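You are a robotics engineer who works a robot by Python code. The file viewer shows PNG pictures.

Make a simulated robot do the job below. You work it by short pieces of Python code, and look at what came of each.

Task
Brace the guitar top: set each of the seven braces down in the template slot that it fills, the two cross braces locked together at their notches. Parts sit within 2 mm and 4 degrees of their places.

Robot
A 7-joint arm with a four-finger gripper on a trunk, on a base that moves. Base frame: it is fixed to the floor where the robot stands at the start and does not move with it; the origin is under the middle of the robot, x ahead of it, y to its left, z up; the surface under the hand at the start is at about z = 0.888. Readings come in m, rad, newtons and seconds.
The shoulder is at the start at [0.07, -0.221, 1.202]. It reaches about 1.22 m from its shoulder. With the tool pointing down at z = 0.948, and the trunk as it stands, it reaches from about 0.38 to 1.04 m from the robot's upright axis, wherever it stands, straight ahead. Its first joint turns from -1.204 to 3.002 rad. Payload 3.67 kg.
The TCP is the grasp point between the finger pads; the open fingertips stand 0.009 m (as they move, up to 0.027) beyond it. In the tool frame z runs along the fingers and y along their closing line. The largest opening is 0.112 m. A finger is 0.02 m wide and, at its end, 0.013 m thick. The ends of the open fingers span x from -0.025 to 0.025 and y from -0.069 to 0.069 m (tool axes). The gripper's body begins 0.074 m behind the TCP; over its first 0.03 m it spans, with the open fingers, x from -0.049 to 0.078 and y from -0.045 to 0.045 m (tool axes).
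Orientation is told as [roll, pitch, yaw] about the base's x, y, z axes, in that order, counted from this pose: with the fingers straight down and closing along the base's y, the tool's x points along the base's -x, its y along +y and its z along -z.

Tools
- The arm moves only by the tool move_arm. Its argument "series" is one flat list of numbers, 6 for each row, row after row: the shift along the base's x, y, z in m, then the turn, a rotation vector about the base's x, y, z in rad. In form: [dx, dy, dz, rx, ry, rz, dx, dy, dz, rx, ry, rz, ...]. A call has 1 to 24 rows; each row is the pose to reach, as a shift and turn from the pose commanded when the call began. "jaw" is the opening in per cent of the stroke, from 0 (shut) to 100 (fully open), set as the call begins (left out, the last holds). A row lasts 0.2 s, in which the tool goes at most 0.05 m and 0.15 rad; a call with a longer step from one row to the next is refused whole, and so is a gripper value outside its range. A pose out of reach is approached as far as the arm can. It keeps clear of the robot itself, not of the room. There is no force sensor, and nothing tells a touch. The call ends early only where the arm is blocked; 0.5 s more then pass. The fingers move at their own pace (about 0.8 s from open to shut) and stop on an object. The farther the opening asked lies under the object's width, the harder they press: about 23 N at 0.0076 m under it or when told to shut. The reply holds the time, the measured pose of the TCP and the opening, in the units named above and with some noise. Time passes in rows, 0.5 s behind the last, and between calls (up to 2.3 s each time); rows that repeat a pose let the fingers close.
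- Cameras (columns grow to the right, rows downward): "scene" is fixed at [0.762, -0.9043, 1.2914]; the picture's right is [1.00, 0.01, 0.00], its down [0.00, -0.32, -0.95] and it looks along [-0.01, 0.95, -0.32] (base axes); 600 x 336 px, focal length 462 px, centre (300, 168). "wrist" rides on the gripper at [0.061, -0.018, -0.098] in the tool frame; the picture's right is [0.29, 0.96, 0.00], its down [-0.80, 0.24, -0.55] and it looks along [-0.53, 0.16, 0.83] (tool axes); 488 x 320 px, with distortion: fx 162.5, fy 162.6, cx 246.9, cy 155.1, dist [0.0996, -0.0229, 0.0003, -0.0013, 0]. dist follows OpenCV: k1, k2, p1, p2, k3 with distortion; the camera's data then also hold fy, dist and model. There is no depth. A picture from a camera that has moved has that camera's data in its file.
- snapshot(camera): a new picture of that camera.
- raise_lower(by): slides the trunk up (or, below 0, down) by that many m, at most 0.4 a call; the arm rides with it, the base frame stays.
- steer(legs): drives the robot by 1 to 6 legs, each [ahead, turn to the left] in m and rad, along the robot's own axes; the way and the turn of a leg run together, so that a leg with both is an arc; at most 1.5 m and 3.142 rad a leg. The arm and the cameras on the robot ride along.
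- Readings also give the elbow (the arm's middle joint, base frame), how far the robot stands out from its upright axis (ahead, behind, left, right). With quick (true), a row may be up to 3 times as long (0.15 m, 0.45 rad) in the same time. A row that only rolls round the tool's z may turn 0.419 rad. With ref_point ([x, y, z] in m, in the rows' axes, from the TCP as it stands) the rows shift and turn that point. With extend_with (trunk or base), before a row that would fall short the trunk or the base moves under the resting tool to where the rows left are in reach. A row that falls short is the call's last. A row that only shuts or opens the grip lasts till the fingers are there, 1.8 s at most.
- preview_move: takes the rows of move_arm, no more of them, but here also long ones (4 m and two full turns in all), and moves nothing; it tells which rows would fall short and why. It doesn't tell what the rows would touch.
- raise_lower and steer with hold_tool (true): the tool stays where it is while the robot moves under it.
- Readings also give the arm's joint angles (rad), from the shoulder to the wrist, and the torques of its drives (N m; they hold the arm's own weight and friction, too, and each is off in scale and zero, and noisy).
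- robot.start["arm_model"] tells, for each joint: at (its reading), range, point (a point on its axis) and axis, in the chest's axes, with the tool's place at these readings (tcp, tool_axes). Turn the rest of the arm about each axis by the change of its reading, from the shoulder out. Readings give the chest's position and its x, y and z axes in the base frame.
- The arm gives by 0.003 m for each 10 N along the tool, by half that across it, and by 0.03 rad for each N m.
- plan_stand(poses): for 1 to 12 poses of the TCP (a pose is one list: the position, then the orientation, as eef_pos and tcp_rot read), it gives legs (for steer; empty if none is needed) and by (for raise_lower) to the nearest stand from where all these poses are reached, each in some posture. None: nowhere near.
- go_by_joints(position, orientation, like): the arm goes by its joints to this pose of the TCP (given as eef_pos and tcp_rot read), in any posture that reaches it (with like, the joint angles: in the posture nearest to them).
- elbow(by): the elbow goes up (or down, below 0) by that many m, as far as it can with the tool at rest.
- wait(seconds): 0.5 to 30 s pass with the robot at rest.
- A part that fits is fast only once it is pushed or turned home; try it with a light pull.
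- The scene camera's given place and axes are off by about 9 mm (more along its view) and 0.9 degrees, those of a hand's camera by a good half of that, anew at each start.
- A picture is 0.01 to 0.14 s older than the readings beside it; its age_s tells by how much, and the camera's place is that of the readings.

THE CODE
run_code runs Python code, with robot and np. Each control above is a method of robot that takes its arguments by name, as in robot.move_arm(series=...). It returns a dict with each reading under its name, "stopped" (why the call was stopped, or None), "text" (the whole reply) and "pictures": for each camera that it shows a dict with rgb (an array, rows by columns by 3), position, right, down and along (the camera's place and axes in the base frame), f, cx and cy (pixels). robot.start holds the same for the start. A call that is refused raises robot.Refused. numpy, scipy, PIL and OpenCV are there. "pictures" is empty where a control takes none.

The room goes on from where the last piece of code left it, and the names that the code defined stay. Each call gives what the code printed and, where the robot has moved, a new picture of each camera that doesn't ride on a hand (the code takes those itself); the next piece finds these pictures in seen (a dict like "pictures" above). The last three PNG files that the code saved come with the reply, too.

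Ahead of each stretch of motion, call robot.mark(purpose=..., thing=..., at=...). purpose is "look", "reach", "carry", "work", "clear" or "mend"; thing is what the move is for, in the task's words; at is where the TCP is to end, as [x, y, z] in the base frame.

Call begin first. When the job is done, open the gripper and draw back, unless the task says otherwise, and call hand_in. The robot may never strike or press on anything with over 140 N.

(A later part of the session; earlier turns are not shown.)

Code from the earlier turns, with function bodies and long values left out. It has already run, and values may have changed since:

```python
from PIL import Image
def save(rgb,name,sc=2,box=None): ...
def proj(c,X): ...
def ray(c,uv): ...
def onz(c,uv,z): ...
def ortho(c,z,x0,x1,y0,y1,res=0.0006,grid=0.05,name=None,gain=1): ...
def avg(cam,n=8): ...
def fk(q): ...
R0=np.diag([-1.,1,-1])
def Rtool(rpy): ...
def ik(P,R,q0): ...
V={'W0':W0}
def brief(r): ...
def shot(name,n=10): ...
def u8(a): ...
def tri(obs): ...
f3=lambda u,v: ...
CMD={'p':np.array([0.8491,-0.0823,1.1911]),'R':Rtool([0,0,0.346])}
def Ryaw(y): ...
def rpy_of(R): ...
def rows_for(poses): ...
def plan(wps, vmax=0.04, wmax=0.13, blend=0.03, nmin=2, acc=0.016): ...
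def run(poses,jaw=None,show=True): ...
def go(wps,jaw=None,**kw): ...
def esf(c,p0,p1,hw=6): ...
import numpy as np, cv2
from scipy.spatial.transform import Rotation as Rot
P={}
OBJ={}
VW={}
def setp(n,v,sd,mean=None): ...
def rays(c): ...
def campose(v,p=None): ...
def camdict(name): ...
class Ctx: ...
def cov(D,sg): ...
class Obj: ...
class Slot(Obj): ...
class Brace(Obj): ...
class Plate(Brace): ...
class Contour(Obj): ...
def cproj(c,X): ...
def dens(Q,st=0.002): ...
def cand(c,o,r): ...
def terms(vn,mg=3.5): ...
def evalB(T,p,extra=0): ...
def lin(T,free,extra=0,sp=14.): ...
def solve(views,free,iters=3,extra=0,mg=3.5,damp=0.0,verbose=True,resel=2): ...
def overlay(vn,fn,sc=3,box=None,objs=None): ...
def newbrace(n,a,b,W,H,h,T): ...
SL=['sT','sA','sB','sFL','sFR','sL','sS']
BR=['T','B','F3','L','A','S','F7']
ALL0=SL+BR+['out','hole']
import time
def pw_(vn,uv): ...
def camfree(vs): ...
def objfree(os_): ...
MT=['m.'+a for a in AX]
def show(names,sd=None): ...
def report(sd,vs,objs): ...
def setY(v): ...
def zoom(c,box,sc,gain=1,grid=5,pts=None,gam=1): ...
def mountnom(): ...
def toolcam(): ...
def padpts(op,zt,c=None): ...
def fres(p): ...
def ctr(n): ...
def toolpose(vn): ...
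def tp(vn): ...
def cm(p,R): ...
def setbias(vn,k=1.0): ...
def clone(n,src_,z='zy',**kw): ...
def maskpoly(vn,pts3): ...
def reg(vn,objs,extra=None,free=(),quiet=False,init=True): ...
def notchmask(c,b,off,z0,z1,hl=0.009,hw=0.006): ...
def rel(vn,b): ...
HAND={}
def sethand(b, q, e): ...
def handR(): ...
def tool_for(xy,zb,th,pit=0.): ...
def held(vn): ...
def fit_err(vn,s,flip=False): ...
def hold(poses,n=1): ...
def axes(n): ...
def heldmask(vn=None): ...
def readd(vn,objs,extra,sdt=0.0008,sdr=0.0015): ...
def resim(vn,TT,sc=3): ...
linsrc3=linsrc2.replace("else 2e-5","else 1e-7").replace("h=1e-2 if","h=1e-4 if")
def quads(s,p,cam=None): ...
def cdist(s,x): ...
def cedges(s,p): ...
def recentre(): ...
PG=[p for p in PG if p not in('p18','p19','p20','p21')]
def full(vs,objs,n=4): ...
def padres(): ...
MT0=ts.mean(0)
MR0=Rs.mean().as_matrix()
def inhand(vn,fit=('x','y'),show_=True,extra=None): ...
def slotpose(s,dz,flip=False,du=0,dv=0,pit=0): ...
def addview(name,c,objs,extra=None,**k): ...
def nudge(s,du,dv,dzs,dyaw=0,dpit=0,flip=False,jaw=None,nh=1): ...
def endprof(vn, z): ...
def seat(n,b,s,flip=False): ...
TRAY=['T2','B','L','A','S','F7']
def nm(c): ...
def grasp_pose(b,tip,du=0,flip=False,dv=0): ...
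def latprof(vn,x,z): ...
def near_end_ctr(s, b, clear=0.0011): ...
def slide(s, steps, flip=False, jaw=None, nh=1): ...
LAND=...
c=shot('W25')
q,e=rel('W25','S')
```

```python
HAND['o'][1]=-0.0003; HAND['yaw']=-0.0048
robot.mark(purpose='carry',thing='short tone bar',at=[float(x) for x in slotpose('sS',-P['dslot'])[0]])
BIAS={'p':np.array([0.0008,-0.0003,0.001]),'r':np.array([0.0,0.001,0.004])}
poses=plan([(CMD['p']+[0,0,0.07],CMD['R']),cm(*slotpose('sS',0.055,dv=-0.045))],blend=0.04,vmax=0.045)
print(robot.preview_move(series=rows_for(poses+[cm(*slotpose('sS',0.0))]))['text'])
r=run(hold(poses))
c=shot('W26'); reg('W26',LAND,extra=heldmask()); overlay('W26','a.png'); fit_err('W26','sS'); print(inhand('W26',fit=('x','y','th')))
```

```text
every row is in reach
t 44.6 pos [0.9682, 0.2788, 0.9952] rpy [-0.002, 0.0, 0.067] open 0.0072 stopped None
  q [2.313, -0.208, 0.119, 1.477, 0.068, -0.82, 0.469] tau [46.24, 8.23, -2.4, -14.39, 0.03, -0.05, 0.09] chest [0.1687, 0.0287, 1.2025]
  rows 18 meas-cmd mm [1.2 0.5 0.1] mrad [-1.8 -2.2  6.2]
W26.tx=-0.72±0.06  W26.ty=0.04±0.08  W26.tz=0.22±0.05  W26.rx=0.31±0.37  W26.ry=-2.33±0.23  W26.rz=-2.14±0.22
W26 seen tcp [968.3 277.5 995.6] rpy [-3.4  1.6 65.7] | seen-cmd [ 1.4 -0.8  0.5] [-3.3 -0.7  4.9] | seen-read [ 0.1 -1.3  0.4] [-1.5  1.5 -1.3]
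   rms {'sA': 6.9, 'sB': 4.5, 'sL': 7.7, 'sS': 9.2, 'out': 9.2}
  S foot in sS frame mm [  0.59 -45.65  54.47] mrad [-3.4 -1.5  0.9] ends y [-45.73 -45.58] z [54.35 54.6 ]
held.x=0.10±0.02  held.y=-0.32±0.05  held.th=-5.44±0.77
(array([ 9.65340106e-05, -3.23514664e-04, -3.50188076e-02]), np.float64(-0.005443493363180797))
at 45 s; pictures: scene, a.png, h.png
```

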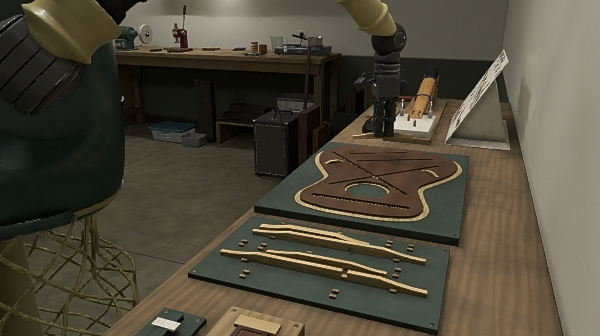

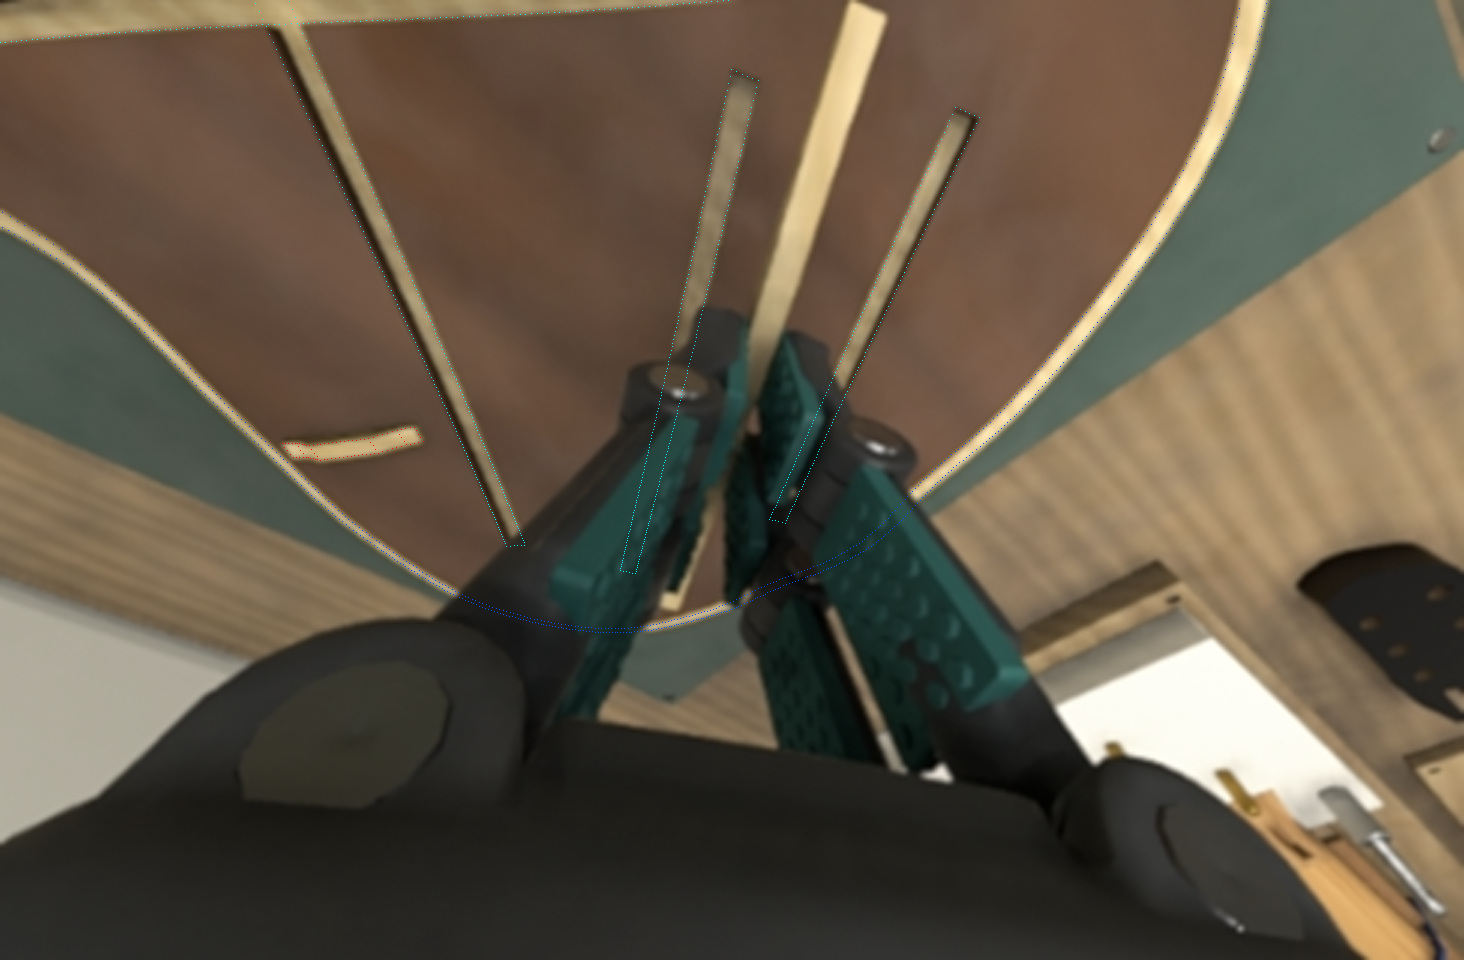

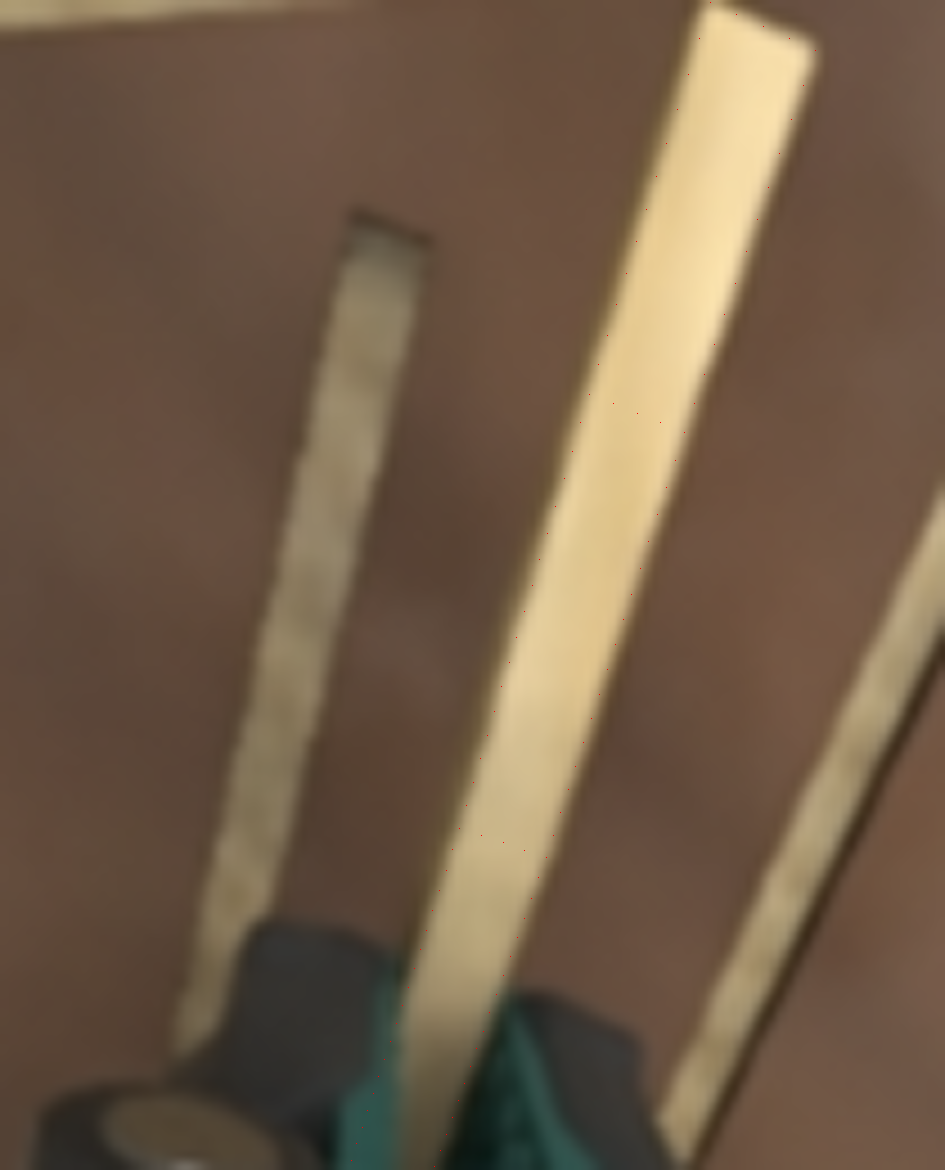

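```python
def sdist(s,x):
    D=[x.dq(q) for q in s.quads(x.p)]; o,R=s.frame(x.p); X,_=x.plane(o[2]-s.g(x.p,'D')); lc=np.abs((X-o[:2])@R[:2,:2])
    de=np.maximum(s.g(x.p,'L')/2-lc[:,0],0); ds=np.maximum(s.g(x.p,'W')/2-lc[:,1],0)
    return D+[np.exp(-de/0.003),np.exp(-ds/0.002)]
def sbasis(s,D,sg):
    o=cov(D[0],sg); f=cov(np.minimum(D[0],D[1]),sg); return [1-o,f,o-f,-f*D[2],-f*D[3]]
Slot.dist=sdist; Slot.basis=sbasis
linsrc4=linsrc3.replace("'slot':[95,200,35]","'slot':[95,185,35,130,90]").replace("'slot':[2],","'slot':[2,3,4],").replace("np.full(nb*K,0.6)]","np.full(nb*K,0.6)]\n    if o.kind=='slot': lam[nb+3*K:]=30.")
exec(linsrc4)
HAND['o'][:2]=[0.0001,-0.00032]; HAND['yaw']=-0.0052
readd('W26',LAND,heldmask(),sdt=0.001,sdr=0.0018); readd('W24',['T2','B','L','A','S']+LAND+PG,nm(V['W24']),sdt=0.001,sdr=0.0018); readd('W23',TRAY+LAND,nm(V['W23']),sdt=0.001,sdr=0.0018)
VS=['W0','W1','W2','W4','W5','W7','W8','W9','W14','W15','W17','W18','W23','W24','W26','S0']
t=time.time(); sd,TT=full(VS,ALL0+PG+['T2'],3); TIP=P['pad.tip']; print(time.time()-t)
for o in SL: show(OBJ[o].names()[:5],sd)
for o in BR: show([o+'.'+k for k in 'LWH'],sd)
show(MT+['zt','zy','dslot','m.cx','m.cy','m.f']); tp('W26')
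print([ (T['o'].n,np.round(T['col'])) for T in TT if T['v']['name']=='W26' and T['o'].kind=='slot'])
Image.fromarray(resim('W26',TT)).save('b.png')
solve(['W25'],camfree(['W25']),iters=3,verbose=False); q,e=rel('W25','S'); sethand('S',q,e)
o_,y_=inhand('W26',fit=('x','y','th')); overlay('H','h.png',20,(205,160,250,215))
```

```text
[837.68 232.5 ] [ 780.8 -271.8] 0.90658 0.34438 6.345
[837.69 232.48] [ 780.82 -271.83] 0.90657 0.34443 6.322
[837.68 232.47] [ 780.8  -271.83] 0.90658 0.34445 6.329
50.08009123802185
sT.x=876.04±0.31  sT.y=-14.61±0.25  sT.th=-355.18±0.92  sT.L=210.39±0.27  sT.W=13.94±0.03
sA.x=911.69±0.35  sA.y=178.11±0.33  sA.th=-1139.74±0.90  sA.L=345.51±0.42  sA.W=9.06±0.03
sB.x=961.13±0.37  sB.y=148.55±0.31  sB.th=429.87±0.88  sB.L=315.85±0.40  sB.W=8.94±0.02
sFL.x=837.68±0.47  sFL.y=232.47±0.37  sFL.th=355.91±4.27  sFL.L=53.59±0.60  sFL.W=7.91±0.18
sFR.x=1066.22±0.44  sFR.y=148.03±0.40  sFR.th=-1054.58±5.10  sFR.L=54.19±0.49  sFR.W=8.09±0.22
sL.x=1000.98±0.44  sL.y=261.04±0.38  sL.th=74.89±1.00  sL.L=205.48±0.33  sL.W=7.97±0.03
sS.x=964.76±0.57  sS.y=322.19±0.43  sS.th=60.61±1.33  sS.L=162.13±0.76  sS.W=8.12±0.08
T.L=209.44±0.22  T.W=12.67±0.02  T.H=16.86±0.05
B.L=314.47±0.36  B.W=7.61±0.01  B.H=16.89±0.04
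F3.L=52.38±0.23  F3.W=6.57±0.04  F3.H=14.03±0.13
L.L=204.98±0.22  L.W=6.73±0.01  L.H=14.81±0.04
A.L=344.45±0.43  A.W=7.80±0.01  A.H=16.92±0.04
S.L=161.13±0.18  S.W=6.72±0.01  S.H=14.81±0.04
F7.L=52.89±0.26  F7.W=6.75±0.07  F7.H=13.78±0.07
m.tx=0.66  m.ty=-0.17  m.tz=7.58  m.rx=10.30  m.ry=7.98  m.rz=-4.83  zt=906.58  zy=889.84  dslot=5.90  m.cx=-0.31  m.cy=-0.61  m.f=-1.82
W26 seen tcp [968.1 276.9 995.8] rpy [-1.1  1.4 65.7] | seen-cmd [ 1.2 -1.3  0.7] [-1.  -0.8  5. ] | seen-read [-0.1 -1.9  0.6] [ 0.8  1.4 -1.3]
[('sA', array([ 21.,  80.,   3.,  58., -11.])), ('sB', array([22., 71.,  3., 58.,  9.])), ('sL', array([17., 53.,  6., 55., 12.])), ('sS', array([25., 87.,  1., 77., 25.]))]
  tips in S frame mm [-0.04  0.89  8.35] mrad [0.5 2.4 3.6]
held.x=-0.00±0.02  held.y=-0.32±0.05  held.th=-4.52±0.77
at 45 s; pictures: b.png, h.png
```

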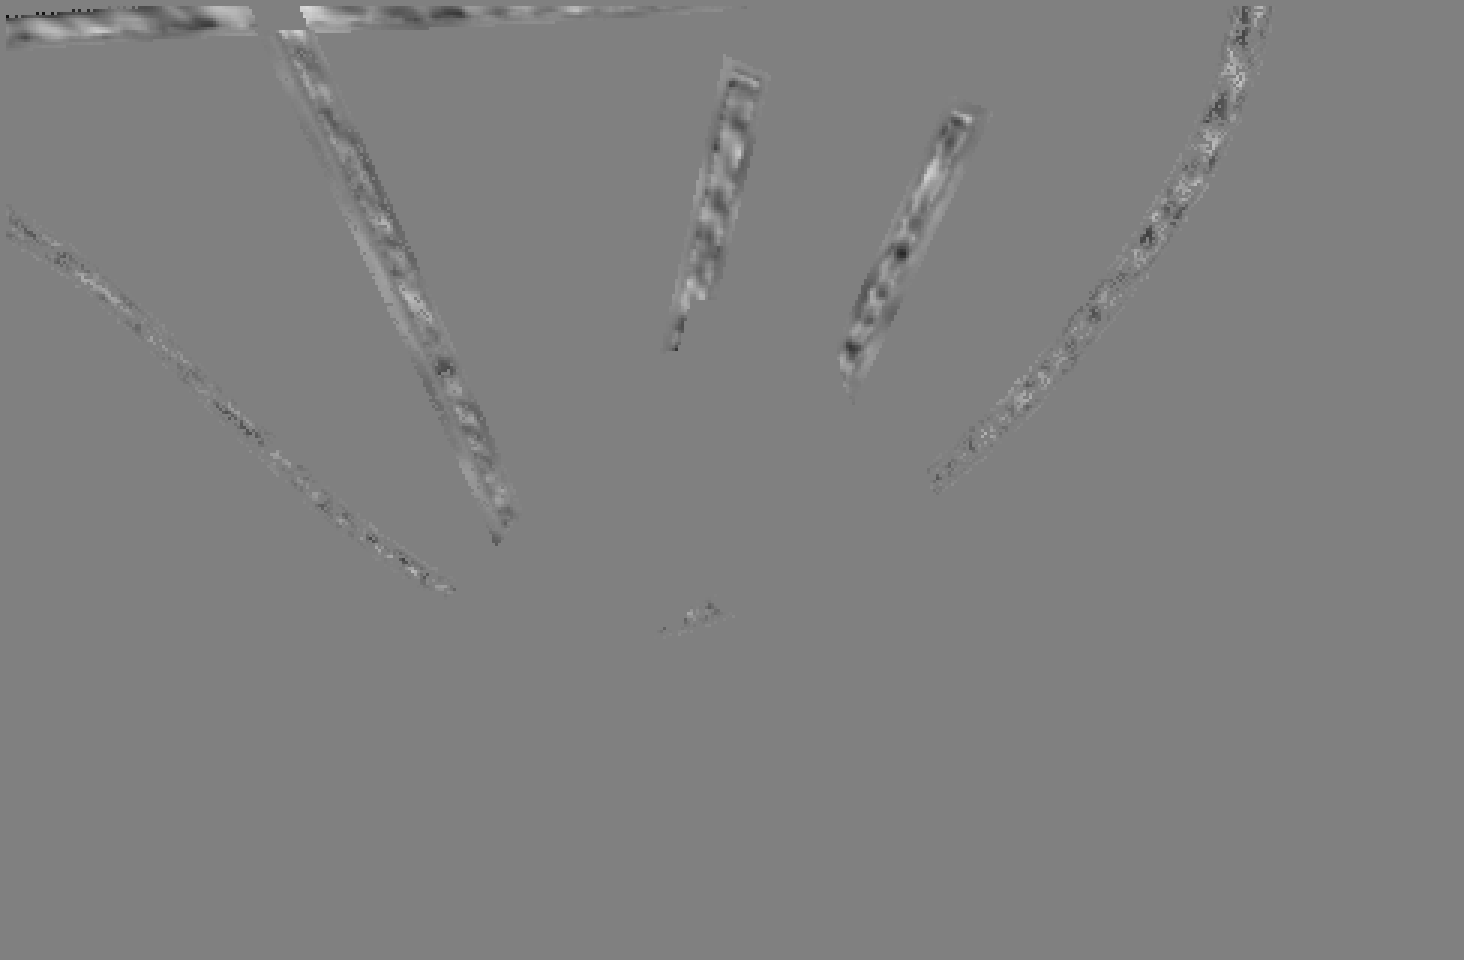

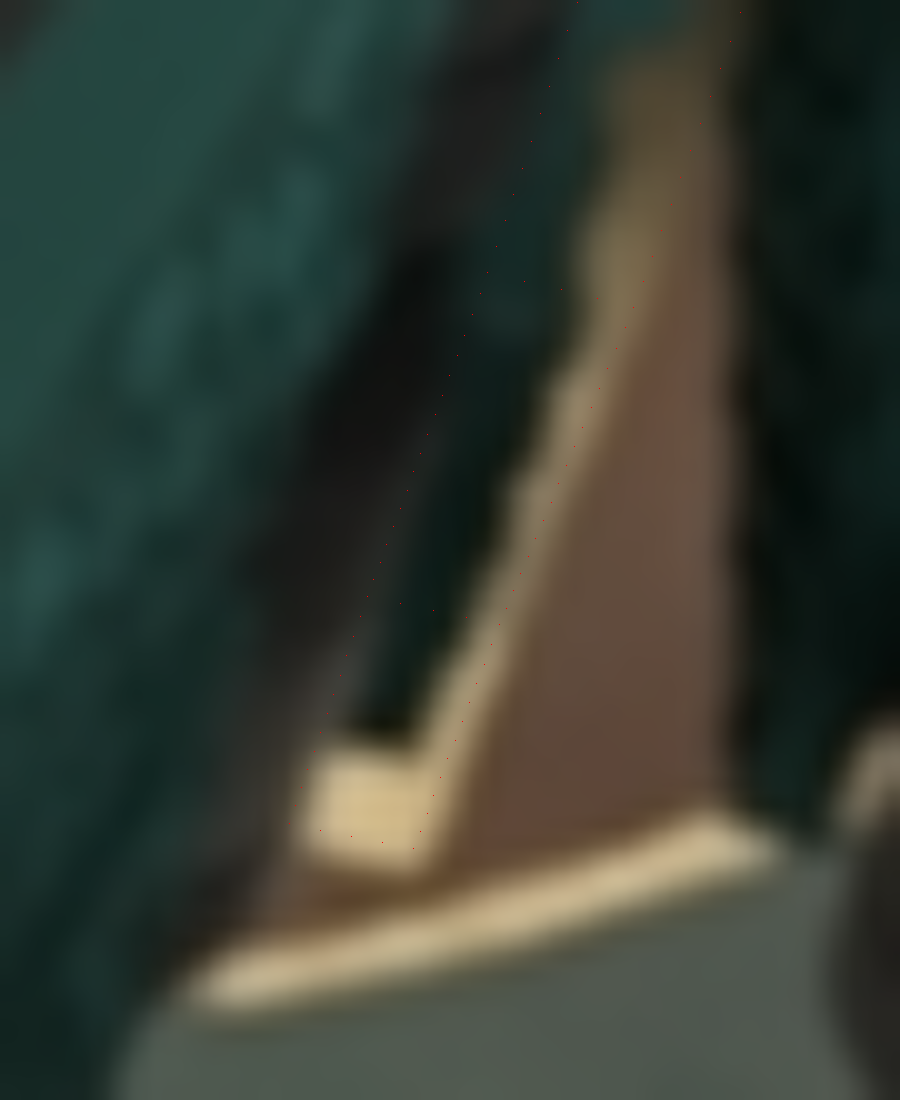

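```python
def inhand(vn,fit=('x','y','th','pit'),extra=None,far=True,show_=True):
    b=OBJ[HAND['b']]; c=dict(V[vn]); Rn=R0@MR0; c.update(position=R0@MT0,right=Rn[:,0],down=Rn[:,1],along=Rn[:,2])
    addview('H',c,['held']); v=VW['H']; m=np.zeros(c['rgb'].shape[:2],np.uint8); m[100:]=1; m[:1]=1
    dx=(c['opening']-0.0072)/2/0.00075
    if far:
        w=np.array([(234.5,177),(239,177),(240,203),(245,215),(252,232),(250,243),(205,237),(213,215),(220.5,201),(221,198.5),(226.8,198.5),(229,192)],float)
        w[[0,6,7,8,9,10,11],0]-=dx; w[[1,2,3,4,5],0]+=dx*0.7
        mm=np.zeros((m.shape[0]*4,m.shape[1]*4),np.uint8); cv2.fillPoly(mm,[np.round((w+.5)*4).astype(np.int32)],1); m[mm[2::4,2::4]>0]=0
    for e_ in extra or []: cv2.fillPoly(m,[np.round(np.array(e_)).astype(np.int32)],1)
    v['ok']=(m==0).ravel(); mm=dict(b.m)
    for k,val,s_ in(('x',HAND['o'][0],0.0005),('y',HAND['o'][1],0.001),('z',HAND['o'][2],0.0003),('th',HAND['yaw'],0.01),('pit',HAND['pit'],0.004),('rol',0,0.01)): setp('held.'+k,val,s_); mm[k]='held.'+k
    Brace('held',mm); fr=['held.'+k for k in fit]
    sd,TT=solve(['H'],fr,iters=6,verbose=False,resel=2,mg=2.8); show(fr,sd)
    if show_:
        overlay('H','h1.png',8,(225,0,305,112)); overlay('H','h2.png',12,(200,168,260,243))
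        a_,b_=[np.array(Image.open(f)) for f in('h1.png','h2.png')]; Image.fromarray(np.hstack([a_,b_[:896]])).save('h.png')
    return {k:P['held.'+k] for k in('x','y','z','th','pit')}
def usehand(h): HAND.update(o=np.array([h['x'],h['y'],h['z']]),yaw=h['th'],pit=h['pit'])
print(HAND)
h=inhand('W25'); h=inhand('W26',extra=[[(210,205.5),(245,199.5),(260,250),(200,250)]])
```

```text
{'b': 'S', 'o': array([ 3.97325710e-05,  0.00000000e+00, -3.48683184e-02]), 'pit': np.float64(-0.0024468446543355338), 'yaw': 0.0}
held.x=-0.13±0.03  held.y=-0.23±0.03  held.th=-3.94±0.63  held.pit=-10.16±2.42
held.x=-0.07±0.03  held.y=-0.30±0.04  held.th=-5.10±0.75  held.pit=-8.86±2.80
at 45 s; pictures: h1.png, h2.png, h.png
```

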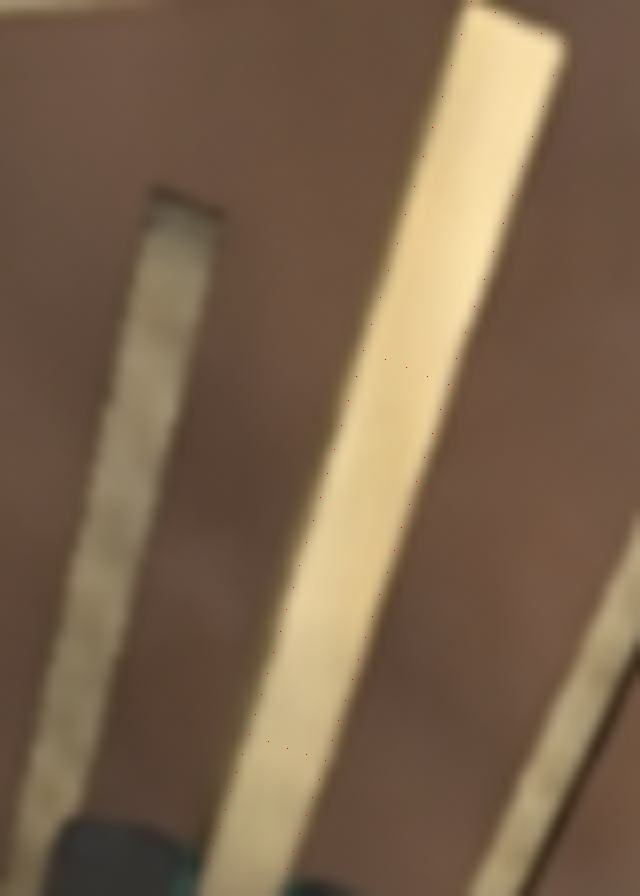

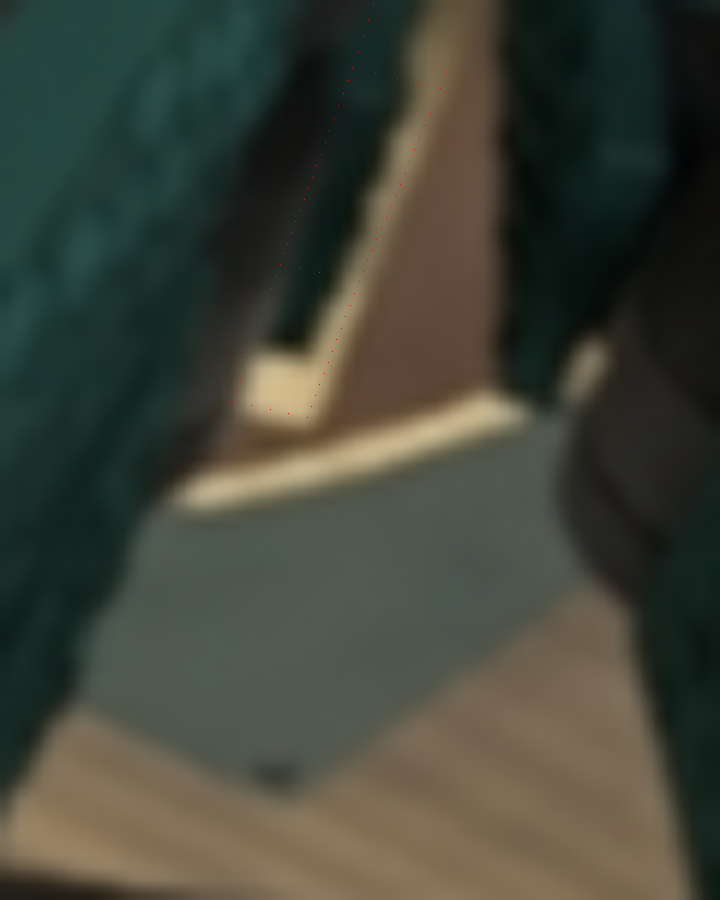

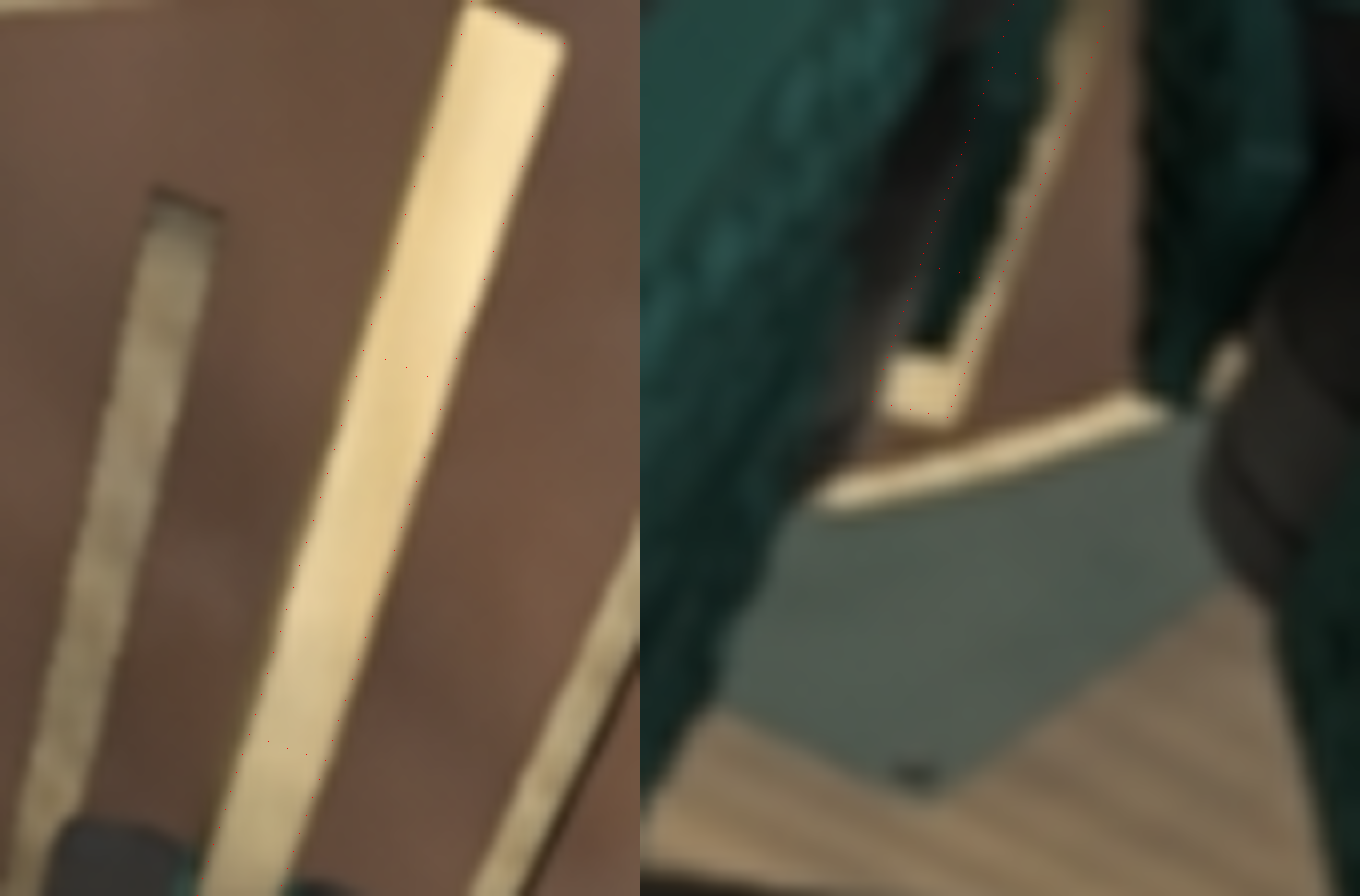

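```python
HAND['o'][:2]=[0.0,-0.00018]; HAND['yaw']=-0.003
setbias('W26')
al=-0.018
r=run(hold(plan([cm(*slotpose('sS',0.03,du=0.0008,pit=al)),cm(*slotpose('sS',0.0035,du=0.0008,pit=al))],acc=0.012,blend=0.02)))
c=shot('W27'); reg('W27',LAND,extra=heldmask()); overlay('W27','a.png'); q,e=fit_err('W27','sS')
Image.fromarray(zoom(V['W27'],(235,0,315,110),9,1.1,gam=.8)).save('b.png')
```

```text
t 45.9 pos [0.9655, 0.3248, 0.9433] rpy [0.004, -0.013, 0.064] open 0.0072 stopped None
  q [2.217, -0.236, 0.162, 1.408, 0.005, -0.775, 0.564] tau [48.16, 9.75, -1.42, -13.85, -0.04, -0.04, 0.15] chest [0.1676, 0.0287, 1.2024]
  rows 6 meas-cmd mm [ 1.7  1.1 -1. ] mrad [2.9 2.  5.4]
W27.tx=-2.60±0.08  W27.ty=1.13±0.16  W27.tz=-2.40±0.10  W27.rx=-0.21±0.57  W27.ry=3.45±0.32  W27.rz=-1.75±0.40
W27 seen tcp [965.  322.  944.9] rpy [  3.9 -13.2  67.1] | seen-cmd [ 1.2 -1.7  0.6] [2.8 1.8 8.6] | seen-read [-0.5 -2.8  1.6] [-0.1 -0.2  3.1]
   rms {'sB': 5.0, 'sL': 5.6, 'sS': 1.7, 'out': 7.4}
  S foot in sS frame mm [ 0.71 -0.25  3.46] mrad [  4.  -15.6   3.5] ends y [-0.53  0.03] z [2.2  4.71]
at 46 s; pictures: scene, a.png, b.png
```

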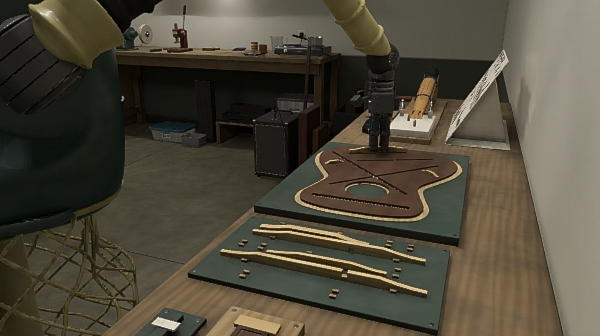

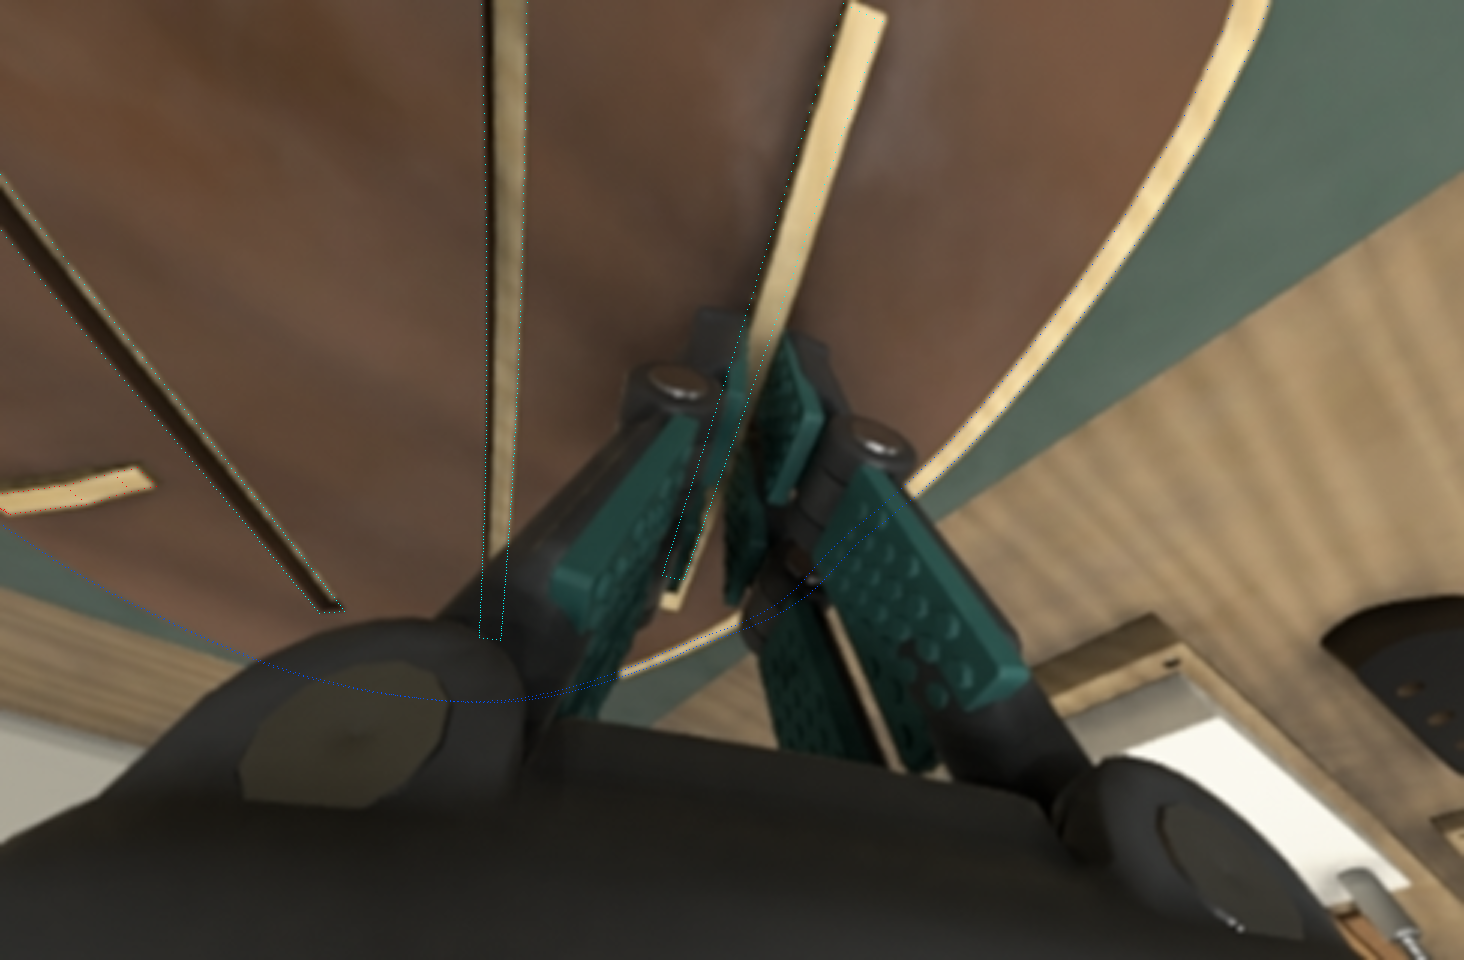

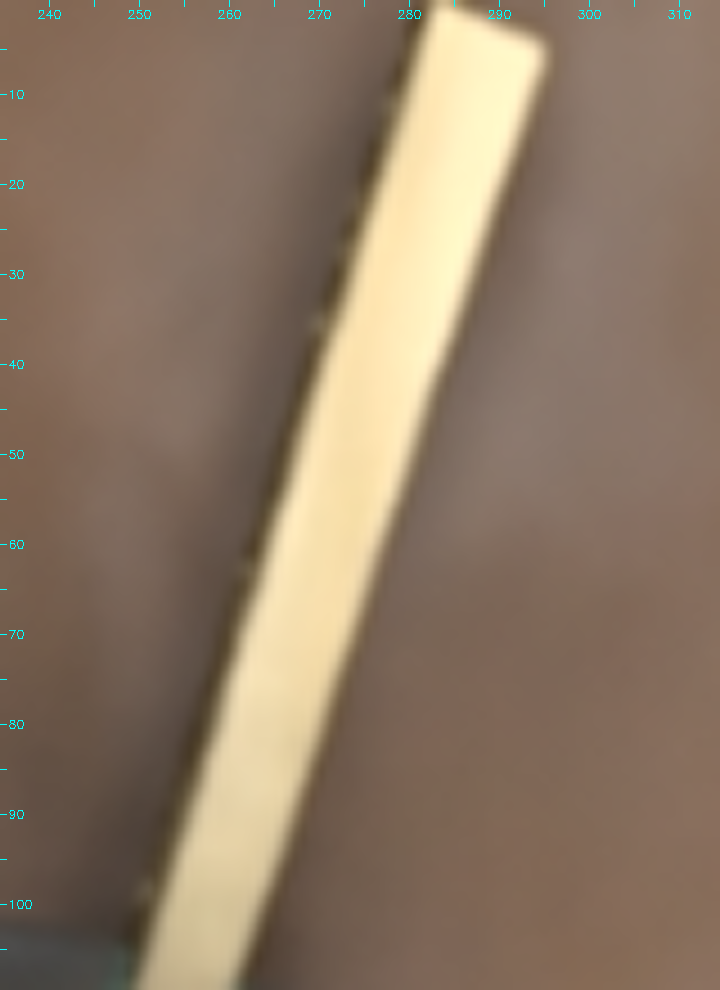

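```python
r=nudge('sS',0,0.0003,[-0.0007,-0.0025,-0.0042],dyaw=-0.003)
c=shot('W28'); reg('W28',LAND,extra=heldmask()); q,e=fit_err('W28','sS')
```

```text
t 46.8 pos [0.964, 0.323, 0.9386] rpy [0.005, -0.014, 0.055] open 0.0072 stopped None
  q [2.213, -0.237, 0.161, 1.408, 0.009, -0.77, 0.571] tau [48.32, 9.53, -1.62, -14.03, -0.08, 0.0, 0.16] chest [0.1675, 0.0286, 1.2024]
  rows 4 meas-cmd mm [ 0.2 -1.  -1.5] mrad [ 3.9  1.  -0.6]
W28.tx=-2.37±0.08  W28.ty=-0.26±0.16  W28.tz=-0.22±0.10  W28.rx=1.06±0.56  W28.ry=1.25±0.36  W28.rz=-2.46±0.41
W28 seen tcp [964.9 322.  940.9] rpy [  3.1 -13.8  57.8] | seen-cmd [ 1.1 -2.   0.9] [2.  1.1 2.2] | seen-read [ 0.9 -1.   2.3] [-1.9  0.1  2.7]
   rms {'sB': 4.1, 'sL': 4.6, 'sS': 1.8, 'out': 6.6}
  S foot in sS frame mm [ 0.6  -0.26 -0.5 ] mrad [  3.2 -16.2  -5.9] ends y [ 0.21 -0.74] z [-1.81  0.81]
at 47 s; pictures: scene
```

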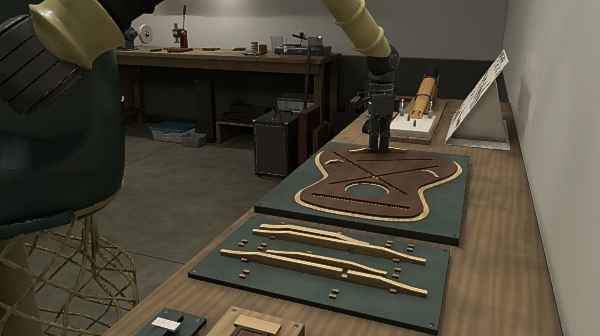

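```python
r=slide('sS',[(-0.0009,0.0004,-0.0002),(-0.0011,0.0005,-0.0016),(-0.0011,0.0005,-0.003)])
c=shot('W29'); reg('W29',LAND,extra=heldmask()); q,e=fit_err('W29','sS')
```

```text
t 47.8 pos [0.9655, 0.3241, 0.9377] rpy [0.004, -0.012, 0.058] open 0.0072 stopped None
  q [2.21, -0.239, 0.161, 1.408, 0.009, -0.77, 0.571] tau [47.57, 8.91, -1.01, -14.52, 0.08, 0.12, 0.23] chest [0.1675, 0.0285, 1.2024]
  rows 4 meas-cmd mm [ 2.8 -0.4  0.6] mrad [2.8 3.  2.4]
W29.tx=-1.53±0.07  W29.ty=0.62±0.16  W29.tz=-1.53±0.10  W29.rx=1.47±0.57  W29.ry=0.27±0.35  W29.rz=-4.12±0.42
W29 seen tcp [963.9 322.5 939. ] rpy [  2.1 -13.4  59.7] | seen-cmd [ 1.2 -1.9  1.9] [1.  1.5 4.1] | seen-read [-1.6 -1.6  1.3] [-1.8 -1.5  1.7]
   rms {'sB': 4.2, 'sL': 4.9, 'sS': 1.5, 'out': 7.7}
  S foot in sS frame mm [-0.36  0.27 -2.46] mrad [  2.2 -15.8  -3.9] ends y [ 0.58 -0.05] z [-3.74 -1.19]
at 48 s; pictures: scene
```

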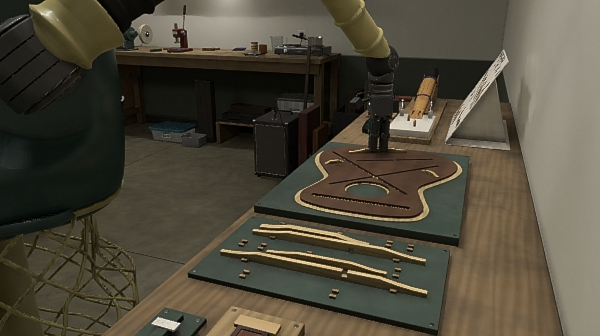

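```python
def settle(s,du,dv,dz,dpit,flip=False,n=2,nh=0,dyaw=0):
    u_,v_=axes(s)
    if flip: u_,v_=-u_,-v_
    o=CMD['R']@R0.T@HAND['o']; poses=[]
    for k in np.arange(1,n+1)/n:
        dR=Rot.from_rotvec(np.r_[v_*dpit*k*k,dyaw*k]).as_matrix(); poses.append((CMD['p']+np.r_[(du*u_+dv*v_)*k,dz*k]+o-dR@o,dR@CMD['R']))
    return run(hold(poses,nh))
r=settle('sS',0.0002,-0.0002,-0.0036,0.015,n=3,nh=1)
c=shot('W30'); reg('W30',LAND,extra=heldmask()); q,e=fit_err('W30','sS'); h=inhand('W30',extra=[[(200,208),(260,202),(260,250),(200,250)]])
```

```text
t 48.6 pos [0.964, 0.3242, 0.9339] rpy [0.005, 0.0, 0.056] open 0.0072 stopped None
  q [2.201, -0.234, 0.161, 1.4, 0.01, -0.78, 0.567] tau [47.52, 9.28, -1.43, -13.94, -0.04, 0.29, 0.16] chest [0.1677, 0.0285, 1.2024]
  rows 4 meas-cmd mm [ 0.6 -0.1  0.4] mrad [4.1 0.1 0.4]
W30.tx=-2.11±0.08  W30.ty=-0.75±0.17  W30.tz=-0.67±0.10  W30.rx=-2.20±0.58  W30.ry=0.16±0.35  W30.rz=-3.93±0.42
W30 seen tcp [964.7 322.5 935.4] rpy [ 2.2 -3.3 59.5] | seen-cmd [ 1.3 -1.8  1.9] [ 1.4 -3.4  3.9] | seen-read [ 0.7 -1.7  1.5] [-2.6 -3.5  3.5]
   rms {'sB': 4.3, 'sL': 5.2, 'sS': 2.2, 'out': 7.7}
  S foot in sS frame mm [ 0.07  0.19 -6.08] mrad [ 2.2 -5.8 -4.1] ends y [ 0.52 -0.14] z [-6.54 -5.61]
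held.x=-0.04±0.03  held.y=-0.30±0.03  held.th=-4.79±0.61  held.pit=-9.44±2.36
at 49 s; pictures: scene, h1.png, h2.png, h.png
```

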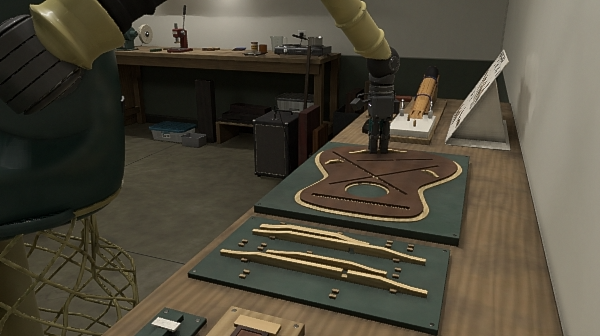

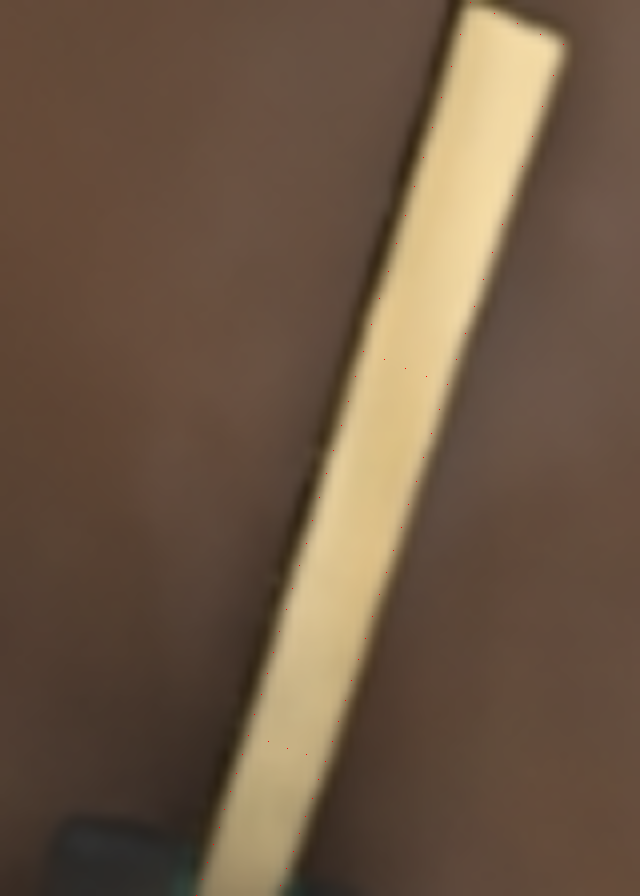

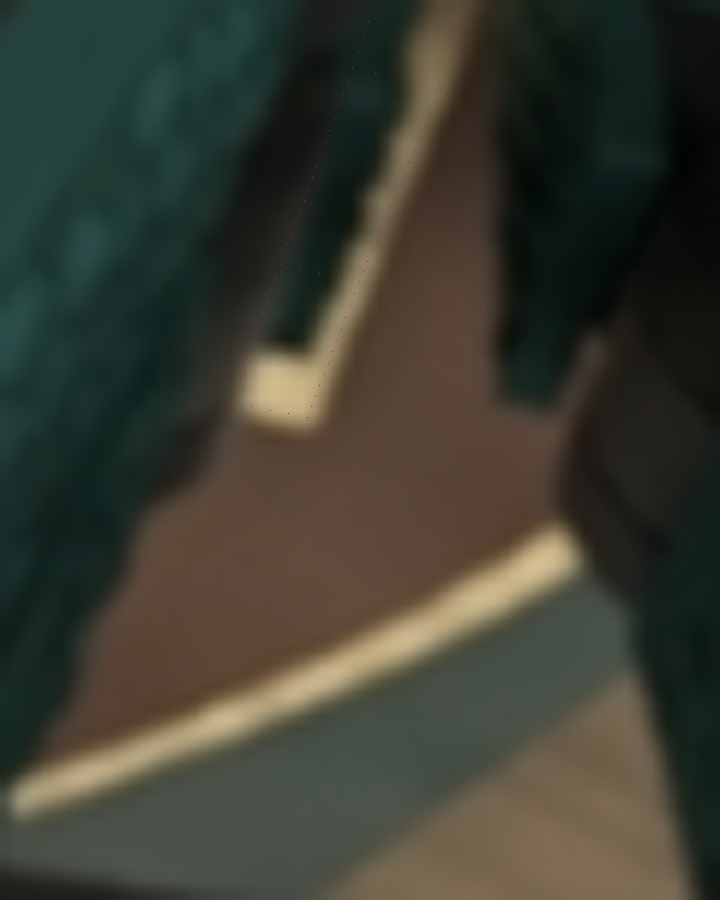

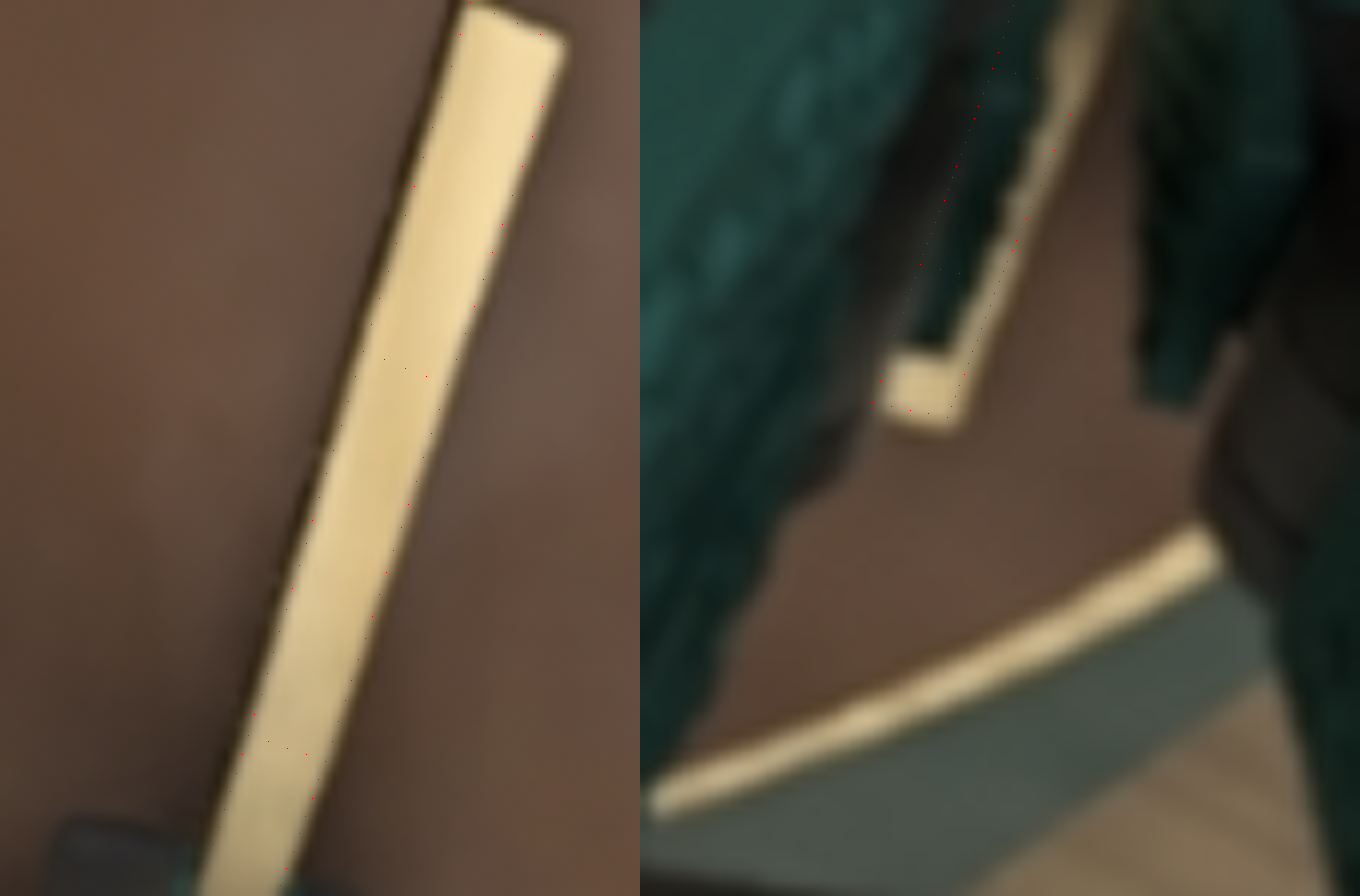

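```python
def release(name,dxy,dyaw,jaw=11.5,up=0.065):
    tgt=CMD['p']+[dxy[0],dxy[1],up]
    robot.mark(purpose='clear',thing=name,at=[float(x) for x in tgt])
    Rl=Ryaw(rpy_of(CMD['R'])[2]+dyaw)
    return run([(CMD['p'],CMD['R'])]+plan([(CMD['p']+[0,0,0.035],CMD['R']),(tgt,Rl)],acc=0.012),jaw=jaw)
r=release('short tone bar',(-0.012,-0.045),-0.04)
c=shot('W31'); seat('Ss','S','sS'); LAND=[o for o in LAND if o!='sS']+['Ss']
reg('W31',LAND,free=['Ss.x','Ss.y','Ss.th','Ss.z','Ss.pit']); overlay('W31','a.png'); show(['sS.x','sS.y','sS.th','zt'])
S=avg('scene',8); V['S31']=S; addview('S31',S,LAND); Image.fromarray(zoom(S,(305,135,465,200),9,1.2,grid=0)).save('b.png')
```

```text
t 50.7 pos [0.9517, 0.2785, 0.9981] rpy [0.002, 0.0, 0.018] open 0.0127 stopped None
  q [2.335, -0.188, 0.159, 1.52, 0.019, -0.798, 0.56] tau [44.86, 8.04, -1.07, -14.55, -0.05, -0.19, 0.04] chest [0.1674, 0.0285, 1.2024]
  rows 6 meas-cmd mm [ 0.3 -0.8 -0.4] mrad [2.  0.  2.4]
W31.tx=-2.05±0.08  W31.ty=-0.43±0.07  W31.tz=0.05±0.04  W31.rx=0.14±0.34  W31.ry=0.46±0.24  W31.rz=-0.71±0.20  Ss.x=964.37±0.16  Ss.y=322.57±0.45  Ss.th=52.65±5.92  Ss.z=898.67±1.35  Ss.pit=-2.11±17.56
W31 seen tcp [952.3 277.2 999.1] rpy [ 1.3 -0.3 20.9] | seen-cmd [ 0.8 -2.1  0.6] [ 1.3 -0.2  5.3] | seen-read [ 0.6 -1.3  1. ] [-0.7 -0.3  2.9]
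   rms {'sA': 9.3, 'sB': 3.4, 'sL': 4.9, 'out': 5.1, 'hole': 6.5, 'Ss': 4.9}
sS.x=964.76  sS.y=322.19  sS.th=60.61  zt=906.58
at 51 s; pictures: scene, a.png, b.png
```

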